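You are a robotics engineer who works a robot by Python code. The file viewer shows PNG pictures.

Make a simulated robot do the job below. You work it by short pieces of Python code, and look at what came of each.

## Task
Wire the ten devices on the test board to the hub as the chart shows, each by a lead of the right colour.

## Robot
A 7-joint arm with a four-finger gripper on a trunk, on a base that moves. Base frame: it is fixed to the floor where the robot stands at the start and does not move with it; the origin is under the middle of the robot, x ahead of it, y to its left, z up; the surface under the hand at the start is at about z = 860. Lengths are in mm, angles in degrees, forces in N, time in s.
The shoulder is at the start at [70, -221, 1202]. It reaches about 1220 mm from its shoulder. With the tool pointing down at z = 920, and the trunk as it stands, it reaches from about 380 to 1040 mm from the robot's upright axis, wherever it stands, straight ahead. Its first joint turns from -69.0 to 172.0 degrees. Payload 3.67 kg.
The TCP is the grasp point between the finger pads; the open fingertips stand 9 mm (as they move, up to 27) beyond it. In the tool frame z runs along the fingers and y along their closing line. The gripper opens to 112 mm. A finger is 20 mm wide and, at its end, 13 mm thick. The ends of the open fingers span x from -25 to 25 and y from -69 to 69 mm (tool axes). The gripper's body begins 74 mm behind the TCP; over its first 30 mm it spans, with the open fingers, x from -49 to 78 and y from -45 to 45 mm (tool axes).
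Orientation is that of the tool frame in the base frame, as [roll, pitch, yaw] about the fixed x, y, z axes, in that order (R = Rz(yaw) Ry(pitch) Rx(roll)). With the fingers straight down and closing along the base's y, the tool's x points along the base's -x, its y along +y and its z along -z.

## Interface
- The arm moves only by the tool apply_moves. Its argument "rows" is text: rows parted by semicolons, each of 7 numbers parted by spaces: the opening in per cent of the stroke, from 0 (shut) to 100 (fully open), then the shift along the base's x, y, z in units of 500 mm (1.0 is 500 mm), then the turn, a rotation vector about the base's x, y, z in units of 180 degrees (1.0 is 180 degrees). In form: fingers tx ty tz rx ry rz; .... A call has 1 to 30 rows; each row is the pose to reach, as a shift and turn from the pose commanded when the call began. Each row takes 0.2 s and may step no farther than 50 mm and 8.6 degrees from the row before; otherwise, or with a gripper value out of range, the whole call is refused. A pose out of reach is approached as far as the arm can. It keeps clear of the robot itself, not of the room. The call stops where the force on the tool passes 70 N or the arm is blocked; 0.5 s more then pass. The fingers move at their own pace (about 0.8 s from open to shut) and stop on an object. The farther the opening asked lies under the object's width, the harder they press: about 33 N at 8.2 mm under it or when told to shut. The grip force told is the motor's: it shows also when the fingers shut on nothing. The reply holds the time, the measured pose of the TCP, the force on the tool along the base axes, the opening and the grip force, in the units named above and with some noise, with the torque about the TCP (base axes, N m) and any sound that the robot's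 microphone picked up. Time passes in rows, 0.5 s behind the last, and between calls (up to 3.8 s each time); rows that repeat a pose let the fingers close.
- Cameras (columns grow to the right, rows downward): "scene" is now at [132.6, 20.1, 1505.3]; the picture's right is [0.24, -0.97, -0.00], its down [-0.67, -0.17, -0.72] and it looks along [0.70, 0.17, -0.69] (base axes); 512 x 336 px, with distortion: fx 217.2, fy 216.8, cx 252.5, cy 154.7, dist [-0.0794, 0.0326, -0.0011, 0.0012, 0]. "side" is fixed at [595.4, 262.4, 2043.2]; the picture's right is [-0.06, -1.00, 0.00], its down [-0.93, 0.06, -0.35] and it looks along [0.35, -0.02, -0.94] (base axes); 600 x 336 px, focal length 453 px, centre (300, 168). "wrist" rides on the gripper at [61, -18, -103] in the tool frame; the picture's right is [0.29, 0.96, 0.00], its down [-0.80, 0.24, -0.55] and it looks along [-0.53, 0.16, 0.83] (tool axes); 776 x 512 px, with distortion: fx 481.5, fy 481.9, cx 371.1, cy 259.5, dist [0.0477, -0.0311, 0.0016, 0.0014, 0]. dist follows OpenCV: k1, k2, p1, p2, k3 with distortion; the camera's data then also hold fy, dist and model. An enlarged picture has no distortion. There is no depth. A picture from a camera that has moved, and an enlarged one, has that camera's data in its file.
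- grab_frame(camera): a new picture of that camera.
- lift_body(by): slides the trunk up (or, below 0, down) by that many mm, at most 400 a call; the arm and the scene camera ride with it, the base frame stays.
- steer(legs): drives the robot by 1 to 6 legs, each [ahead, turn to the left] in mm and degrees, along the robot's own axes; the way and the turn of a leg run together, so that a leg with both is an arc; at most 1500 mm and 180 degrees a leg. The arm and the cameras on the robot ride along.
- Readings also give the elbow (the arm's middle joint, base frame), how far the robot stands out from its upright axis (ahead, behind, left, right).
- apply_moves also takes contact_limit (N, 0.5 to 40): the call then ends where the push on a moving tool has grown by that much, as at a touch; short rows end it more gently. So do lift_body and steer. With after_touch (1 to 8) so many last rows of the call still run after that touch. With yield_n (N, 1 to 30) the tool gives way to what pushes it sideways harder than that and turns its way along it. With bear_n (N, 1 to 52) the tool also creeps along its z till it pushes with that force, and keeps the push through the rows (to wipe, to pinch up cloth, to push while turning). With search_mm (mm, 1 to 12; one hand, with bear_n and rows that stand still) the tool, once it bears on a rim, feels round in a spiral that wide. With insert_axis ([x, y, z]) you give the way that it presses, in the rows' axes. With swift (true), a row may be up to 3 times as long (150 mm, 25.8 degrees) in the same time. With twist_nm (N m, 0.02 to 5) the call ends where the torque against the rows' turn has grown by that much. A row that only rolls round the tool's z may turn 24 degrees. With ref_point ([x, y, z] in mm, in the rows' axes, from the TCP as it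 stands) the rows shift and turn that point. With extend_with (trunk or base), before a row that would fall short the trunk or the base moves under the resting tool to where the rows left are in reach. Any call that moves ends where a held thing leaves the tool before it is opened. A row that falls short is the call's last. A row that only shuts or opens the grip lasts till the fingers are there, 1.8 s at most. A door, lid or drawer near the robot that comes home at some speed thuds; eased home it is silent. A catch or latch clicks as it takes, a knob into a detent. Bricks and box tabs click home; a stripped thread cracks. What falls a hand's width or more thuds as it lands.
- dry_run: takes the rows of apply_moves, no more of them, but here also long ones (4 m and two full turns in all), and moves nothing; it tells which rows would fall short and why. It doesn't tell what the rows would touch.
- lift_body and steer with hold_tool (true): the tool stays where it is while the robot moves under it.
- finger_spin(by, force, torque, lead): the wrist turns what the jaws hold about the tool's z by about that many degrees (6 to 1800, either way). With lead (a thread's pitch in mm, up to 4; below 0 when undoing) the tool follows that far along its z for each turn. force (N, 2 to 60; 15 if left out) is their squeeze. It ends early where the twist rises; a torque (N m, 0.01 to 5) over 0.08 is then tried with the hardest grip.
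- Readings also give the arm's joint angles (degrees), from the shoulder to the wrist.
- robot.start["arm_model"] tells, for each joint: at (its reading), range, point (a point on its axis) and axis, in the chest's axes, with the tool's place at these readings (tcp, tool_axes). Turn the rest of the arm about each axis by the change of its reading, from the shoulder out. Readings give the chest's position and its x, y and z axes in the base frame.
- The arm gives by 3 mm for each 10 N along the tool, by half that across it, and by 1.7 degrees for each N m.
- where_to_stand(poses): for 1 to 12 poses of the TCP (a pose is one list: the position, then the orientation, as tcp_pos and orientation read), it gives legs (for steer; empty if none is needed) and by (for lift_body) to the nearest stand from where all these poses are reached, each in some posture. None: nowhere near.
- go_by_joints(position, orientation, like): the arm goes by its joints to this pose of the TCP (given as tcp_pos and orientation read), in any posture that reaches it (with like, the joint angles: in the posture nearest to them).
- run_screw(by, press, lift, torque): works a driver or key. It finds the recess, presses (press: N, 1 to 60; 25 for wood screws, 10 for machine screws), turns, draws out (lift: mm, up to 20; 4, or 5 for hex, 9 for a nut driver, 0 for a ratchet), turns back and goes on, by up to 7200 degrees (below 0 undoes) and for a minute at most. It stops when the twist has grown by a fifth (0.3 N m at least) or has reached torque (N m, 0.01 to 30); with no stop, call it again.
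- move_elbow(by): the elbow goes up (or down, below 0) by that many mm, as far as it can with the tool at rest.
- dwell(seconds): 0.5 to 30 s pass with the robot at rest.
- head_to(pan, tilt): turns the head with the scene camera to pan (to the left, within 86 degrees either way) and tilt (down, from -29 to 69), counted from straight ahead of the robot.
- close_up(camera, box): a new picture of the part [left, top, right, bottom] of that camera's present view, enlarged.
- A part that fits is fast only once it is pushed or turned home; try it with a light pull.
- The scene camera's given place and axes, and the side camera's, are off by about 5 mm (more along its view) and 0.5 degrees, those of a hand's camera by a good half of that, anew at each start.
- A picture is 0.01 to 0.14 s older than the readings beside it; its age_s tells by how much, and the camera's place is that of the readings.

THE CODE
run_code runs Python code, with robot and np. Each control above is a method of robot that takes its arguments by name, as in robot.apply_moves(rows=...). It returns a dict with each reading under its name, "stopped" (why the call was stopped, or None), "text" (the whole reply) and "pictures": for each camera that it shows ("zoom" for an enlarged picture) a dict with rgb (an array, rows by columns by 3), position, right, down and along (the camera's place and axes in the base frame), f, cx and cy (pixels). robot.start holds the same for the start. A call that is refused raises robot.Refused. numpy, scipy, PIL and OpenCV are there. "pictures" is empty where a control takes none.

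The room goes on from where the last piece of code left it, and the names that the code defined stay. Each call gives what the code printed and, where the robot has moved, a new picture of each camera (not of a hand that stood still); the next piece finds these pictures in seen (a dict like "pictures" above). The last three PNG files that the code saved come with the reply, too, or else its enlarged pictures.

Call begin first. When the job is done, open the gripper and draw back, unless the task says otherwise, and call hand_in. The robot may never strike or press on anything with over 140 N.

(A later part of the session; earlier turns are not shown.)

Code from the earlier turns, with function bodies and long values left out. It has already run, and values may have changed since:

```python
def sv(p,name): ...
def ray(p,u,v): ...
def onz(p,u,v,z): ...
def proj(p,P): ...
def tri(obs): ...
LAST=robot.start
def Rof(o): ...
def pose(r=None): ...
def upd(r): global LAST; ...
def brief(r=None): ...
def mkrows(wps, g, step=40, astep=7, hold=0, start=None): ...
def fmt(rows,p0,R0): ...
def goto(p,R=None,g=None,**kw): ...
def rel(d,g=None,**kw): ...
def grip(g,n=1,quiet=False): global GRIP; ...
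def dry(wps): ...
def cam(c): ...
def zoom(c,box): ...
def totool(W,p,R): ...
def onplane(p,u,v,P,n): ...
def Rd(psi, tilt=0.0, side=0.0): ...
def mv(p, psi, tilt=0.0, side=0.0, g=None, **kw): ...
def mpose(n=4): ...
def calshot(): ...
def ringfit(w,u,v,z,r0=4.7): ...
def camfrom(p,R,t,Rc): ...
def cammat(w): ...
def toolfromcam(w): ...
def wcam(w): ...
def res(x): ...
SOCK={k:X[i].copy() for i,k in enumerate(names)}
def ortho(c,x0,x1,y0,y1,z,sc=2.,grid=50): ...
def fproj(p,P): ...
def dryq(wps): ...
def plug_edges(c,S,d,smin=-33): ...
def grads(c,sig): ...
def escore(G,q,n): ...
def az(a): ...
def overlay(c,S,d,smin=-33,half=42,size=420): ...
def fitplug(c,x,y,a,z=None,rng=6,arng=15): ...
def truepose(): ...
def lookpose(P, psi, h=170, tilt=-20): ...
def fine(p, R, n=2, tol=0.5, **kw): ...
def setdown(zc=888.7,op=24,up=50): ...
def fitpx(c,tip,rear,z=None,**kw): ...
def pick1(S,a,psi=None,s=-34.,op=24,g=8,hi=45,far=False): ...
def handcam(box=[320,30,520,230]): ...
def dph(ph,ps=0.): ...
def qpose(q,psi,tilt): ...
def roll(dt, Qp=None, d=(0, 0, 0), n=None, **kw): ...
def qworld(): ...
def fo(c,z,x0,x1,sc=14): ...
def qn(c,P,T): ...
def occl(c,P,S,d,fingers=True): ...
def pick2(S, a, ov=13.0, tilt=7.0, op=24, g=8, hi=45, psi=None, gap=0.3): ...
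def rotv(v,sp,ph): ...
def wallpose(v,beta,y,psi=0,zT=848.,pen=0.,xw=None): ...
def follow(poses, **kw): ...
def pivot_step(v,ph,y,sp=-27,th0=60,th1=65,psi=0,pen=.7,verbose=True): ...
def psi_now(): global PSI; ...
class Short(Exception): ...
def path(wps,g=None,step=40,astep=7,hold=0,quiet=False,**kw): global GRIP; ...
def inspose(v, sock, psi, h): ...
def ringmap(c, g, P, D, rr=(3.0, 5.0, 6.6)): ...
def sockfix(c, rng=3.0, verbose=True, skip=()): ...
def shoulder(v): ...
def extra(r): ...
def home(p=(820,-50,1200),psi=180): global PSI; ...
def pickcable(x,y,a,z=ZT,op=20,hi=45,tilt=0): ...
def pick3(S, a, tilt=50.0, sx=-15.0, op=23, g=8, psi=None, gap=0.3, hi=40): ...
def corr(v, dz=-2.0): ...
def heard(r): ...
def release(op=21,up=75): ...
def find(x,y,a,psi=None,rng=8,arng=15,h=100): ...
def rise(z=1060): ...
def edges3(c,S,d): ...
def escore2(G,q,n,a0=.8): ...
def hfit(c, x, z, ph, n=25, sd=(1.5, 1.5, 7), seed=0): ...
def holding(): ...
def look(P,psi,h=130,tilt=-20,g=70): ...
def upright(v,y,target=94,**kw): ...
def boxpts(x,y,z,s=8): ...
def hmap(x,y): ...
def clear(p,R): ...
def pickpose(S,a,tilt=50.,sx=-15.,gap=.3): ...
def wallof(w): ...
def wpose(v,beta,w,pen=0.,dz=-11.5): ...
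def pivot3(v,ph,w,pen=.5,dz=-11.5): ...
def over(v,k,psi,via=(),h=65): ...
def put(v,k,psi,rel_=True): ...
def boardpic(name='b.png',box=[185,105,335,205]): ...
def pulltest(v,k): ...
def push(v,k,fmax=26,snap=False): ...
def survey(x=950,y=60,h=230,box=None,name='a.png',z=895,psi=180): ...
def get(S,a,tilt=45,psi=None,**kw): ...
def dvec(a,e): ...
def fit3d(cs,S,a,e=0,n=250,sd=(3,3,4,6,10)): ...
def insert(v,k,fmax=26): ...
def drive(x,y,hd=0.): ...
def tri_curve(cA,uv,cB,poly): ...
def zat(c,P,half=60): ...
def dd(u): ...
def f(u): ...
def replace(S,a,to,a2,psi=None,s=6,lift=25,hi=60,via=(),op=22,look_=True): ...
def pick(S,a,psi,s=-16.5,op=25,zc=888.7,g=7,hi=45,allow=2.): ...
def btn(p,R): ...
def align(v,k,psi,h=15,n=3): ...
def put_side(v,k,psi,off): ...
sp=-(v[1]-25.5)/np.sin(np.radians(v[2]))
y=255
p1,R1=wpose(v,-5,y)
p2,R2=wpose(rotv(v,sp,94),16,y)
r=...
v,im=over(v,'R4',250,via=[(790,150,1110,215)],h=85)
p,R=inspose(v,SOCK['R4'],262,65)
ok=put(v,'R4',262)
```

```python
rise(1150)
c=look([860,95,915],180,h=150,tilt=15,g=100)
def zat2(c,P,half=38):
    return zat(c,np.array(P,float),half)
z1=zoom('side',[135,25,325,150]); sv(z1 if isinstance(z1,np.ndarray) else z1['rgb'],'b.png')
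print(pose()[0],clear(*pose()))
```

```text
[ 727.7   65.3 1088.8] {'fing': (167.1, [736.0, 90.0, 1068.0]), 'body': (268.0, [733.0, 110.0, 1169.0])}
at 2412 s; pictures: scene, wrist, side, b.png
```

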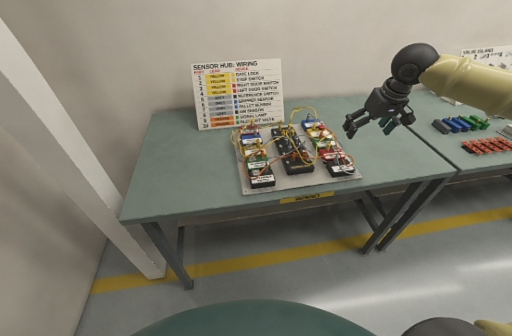

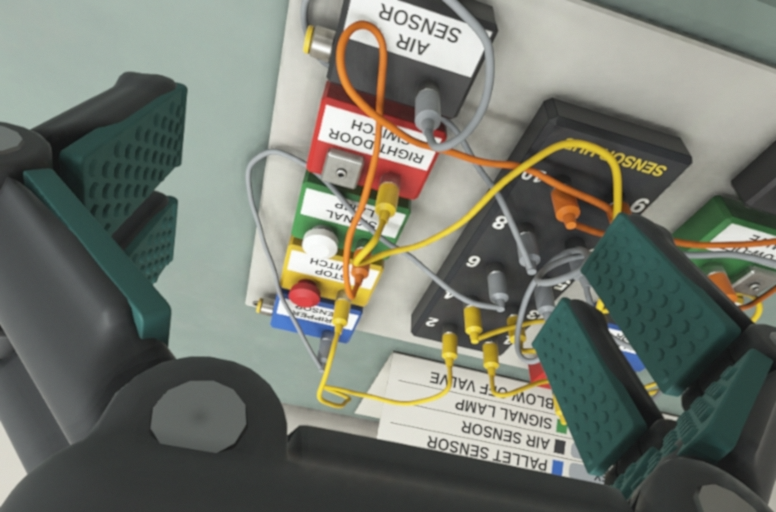

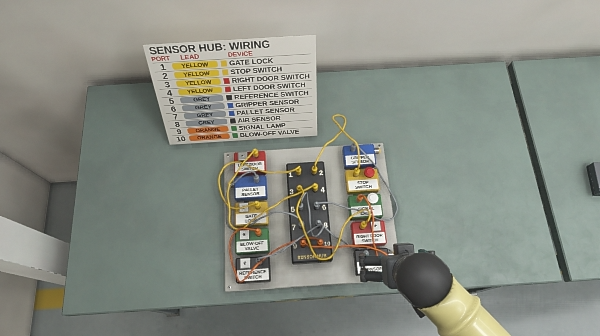

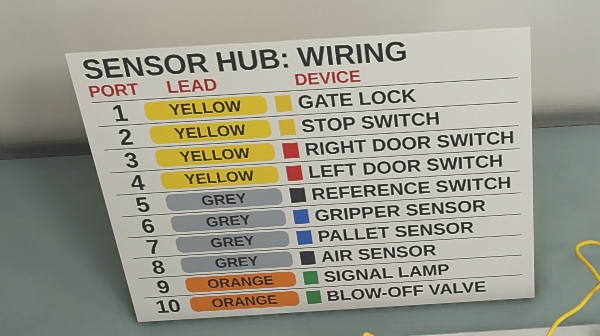

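```python
import cv2
def tiles(c,keys,name,half=30):
    out=[]
    for k in keys:
        P=SOCK[k]+np.array([0,0,14.]); u,w=fproj(c,P[None] if 0 else P)[0]
        if not(half<u<776-half and half<w<512-half): print(k,'out of view',u,w); continue
        z=zoom('wrist',[float(u-half),float(w-half),float(u+half),float(w+half)]); im=z if isinstance(z,np.ndarray) else z['rgb']
        H,W=im.shape[:2]; im=np.ascontiguousarray(cv2.resize(im[:,W//2-H//2:W//2+H//2],(300,300),interpolation=cv2.INTER_AREA)[::-1,::-1])
        im=np.clip(255*(im/255.)**.75,0,255).astype(np.uint8)
        cv2.putText(im,k,(5,22),cv2.FONT_HERSHEY_SIMPLEX,.8,(255,0,255),2); out.append(im)
    while len(out)%5: out.append(np.zeros((300,300,3),np.uint8))
    sv(np.vstack([np.hstack(out[i:i+5]) for i in range(0,len(out),5)]),name)
p,R=lookpose(np.array([920,130,915.]),270,110,25); print(p,clear(p,R)); r=dry([(p+[0,0,80],Rd(230,15)),(p,R)])
if 'every row' in r['text']:
    mv(p+[0,0,80],270,20,quiet=True); c=look([920,130,915],270,h=110,tilt=25,g=100)
    tiles(c,['R1','R2','R3','R4','R5','h2','h4','h6','h8','h10'],'a.png')
```

```text
[ 948.95  -32.73 1065.69] {'fing': (175.2, [974.0, -46.0, 1035.0]), 'body': (244.1, [994.0, -130.0, 1104.0])}
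every row is in reach
at 2417 s; pictures: scene, wrist, side, a.png
```

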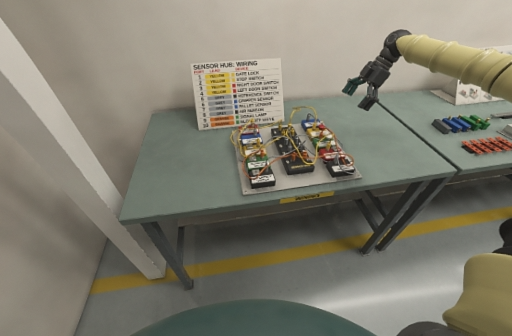

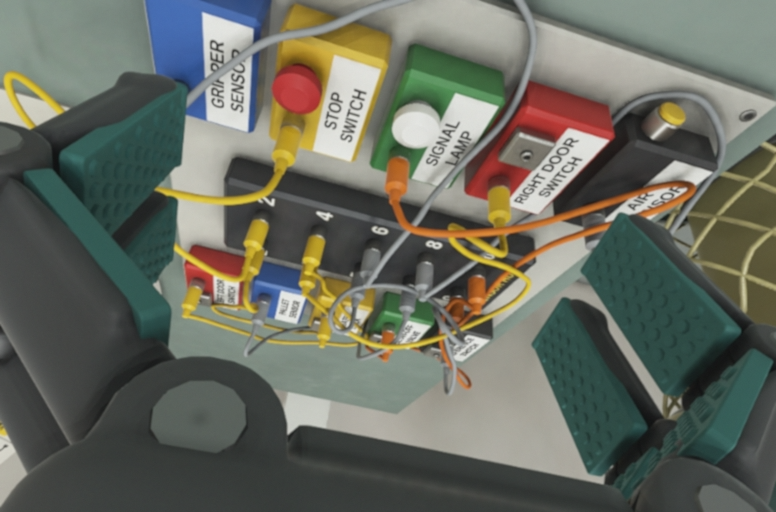

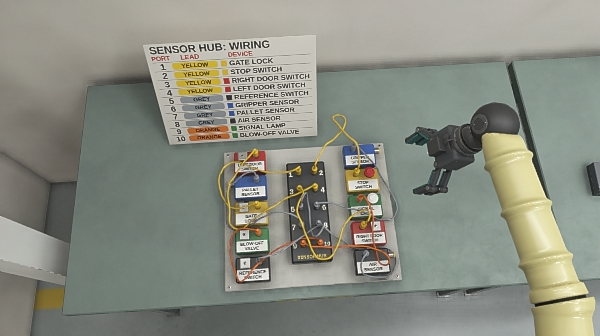

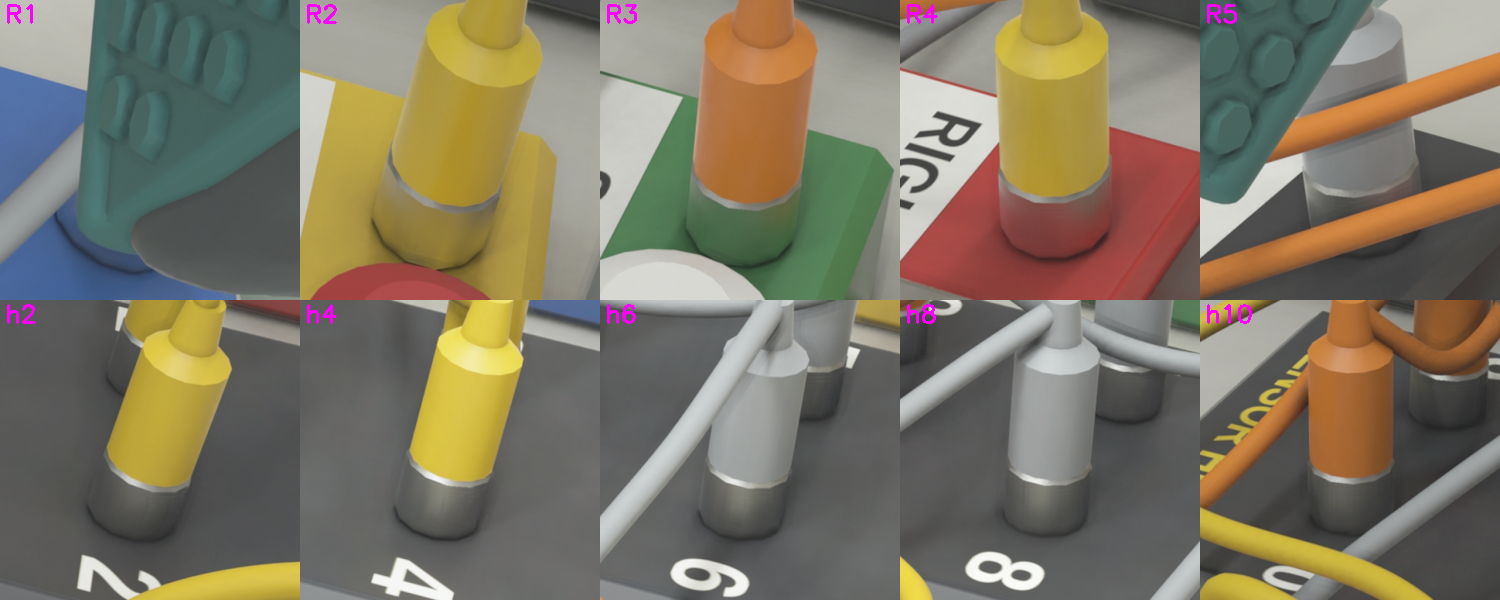

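```python
rise(1180); mv([900,200,1200],180,0,quiet=True)
c=look([930,95,915],180,h=200,tilt=20,g=100); tiles(c,['R1','R5','R4'],'b.png',half=24)
rise(1200)
p,R=lookpose(np.array([920,320,915.]),90,160,22); print(p,clear(p,R)); r=dry([(p+[0,-100,80],Rd(130,10)),(p,R)])
if 'every row' in r['text']:
    mv(p+[0,-100,80],120,10,quiet=True); c=look([920,320,915],90,h=160,tilt=22,g=100)
    tiles(c,['L1','L2','L3','L4','L5','h1','h3','h5','h7','h9'],'a.png',half=26)
```

```text
[ 882.76  514.22 1110.36] {'fing': (220.6, [858.0, 529.0, 1081.0]), 'body': (293.9, [838.0, 609.0, 1154.0])}
every row is in reach
at 2430 s; pictures: scene, wrist, side, b.png, a.png
```

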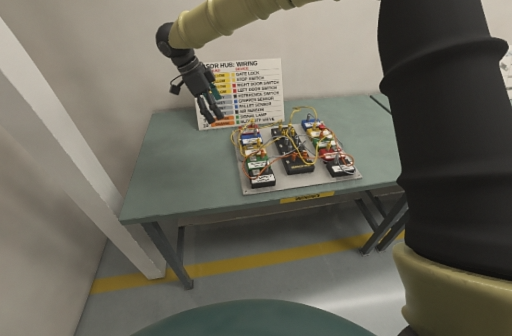

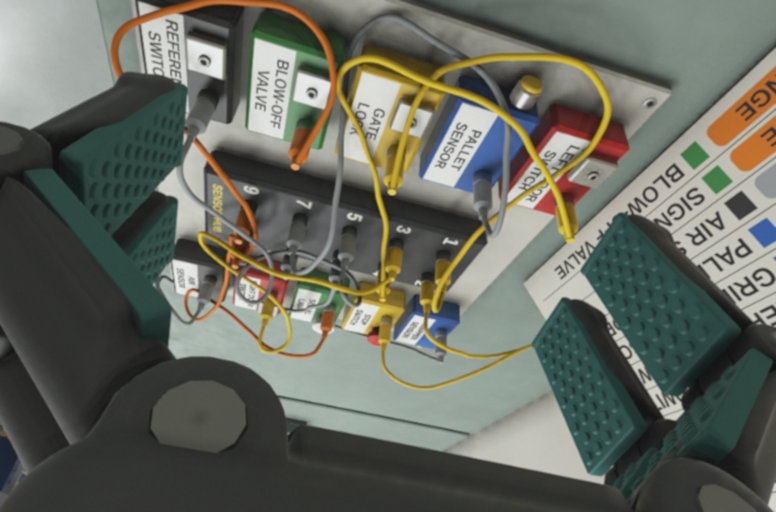

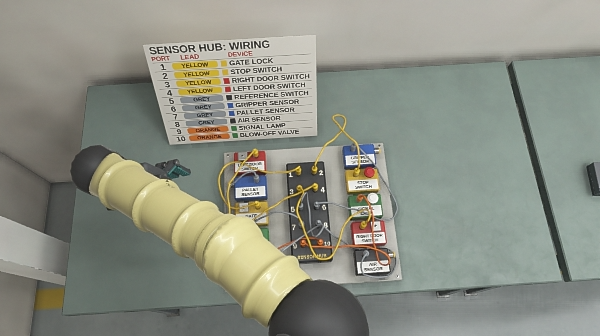

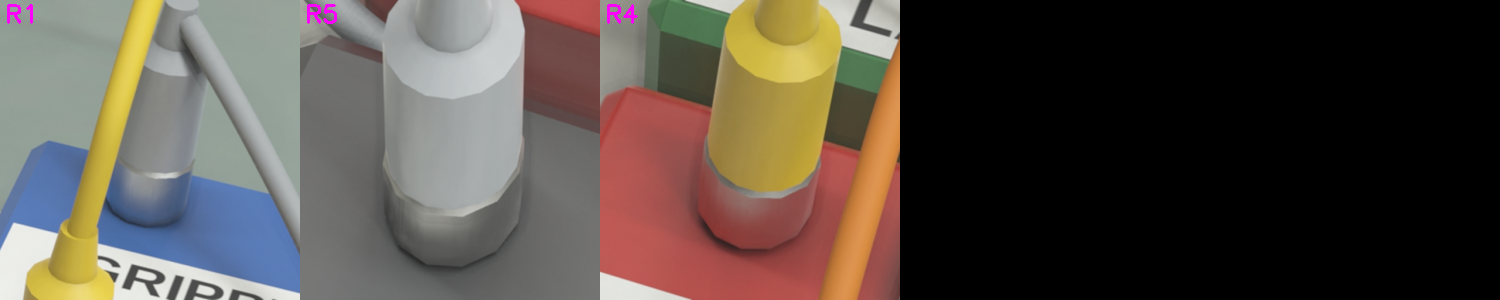

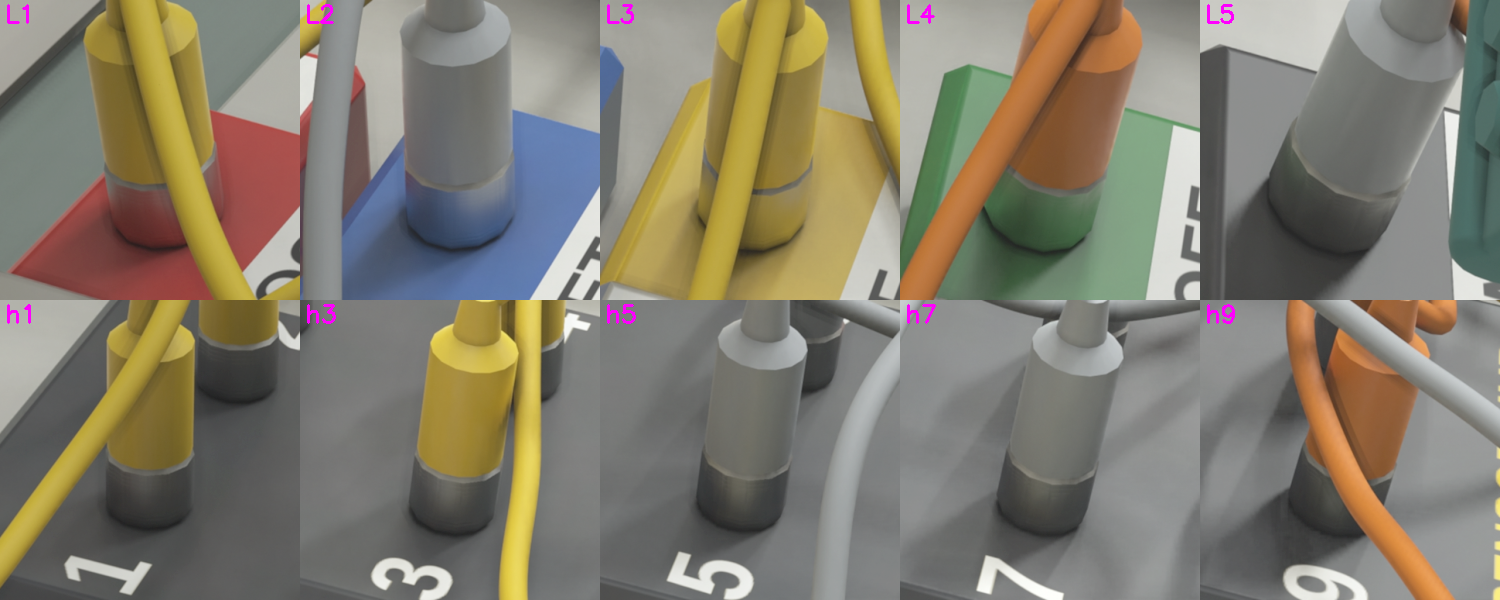

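```python
rise(1220); mv([880,300,1250],180,0,quiet=True)
c=look([900,230,890],180,h=430,tilt=-28,g=100); sv(ortho(c,700,1200,-40,520,915,2.2,grid=1000),'a.png')
mv([620,100,1300],180,0,g=100)
upd(robot.dwell(seconds=2))
z1=zoom('side',[195,105,425,300]); sv(z1 if isinstance(z1,np.ndarray) else z1['rgb'],'b.png')
print(LAST['tcp_pos'],LAST['gripper_width'],LAST['force'])
```

```text
t 2439.7 p [625.7, 95.5, 1297.0] psi 180 F [0.5, 0.1, 0.0] w 112.2 gf 0.1  []
[625.9, 96.0, 1295.3] 112.2 [-1.0, -0.7, -0.1]
at 2442 s; pictures: scene, wrist, side, a.png, b.png
```

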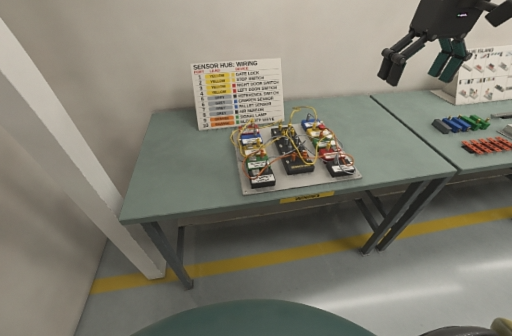

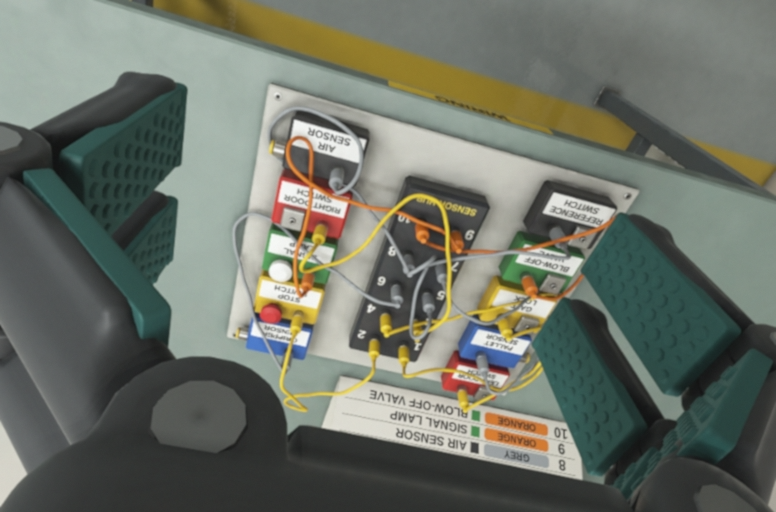

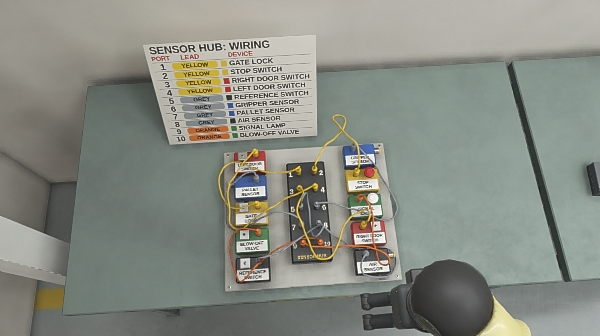

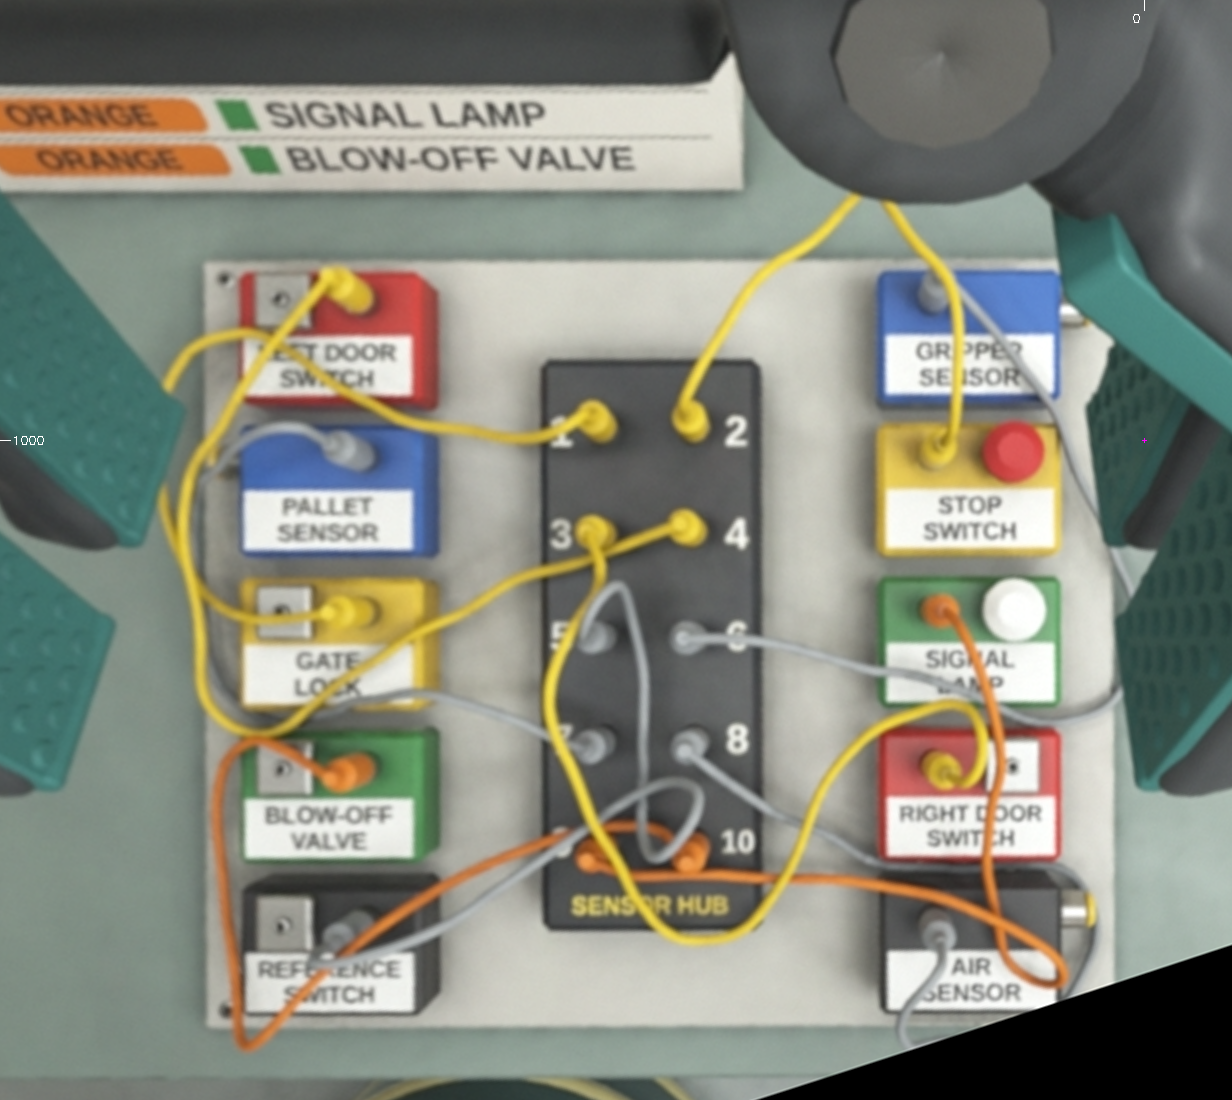

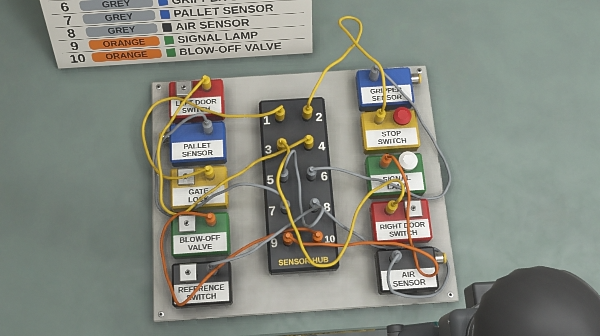

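Request:
hand_in()

```text
Handed in.
```

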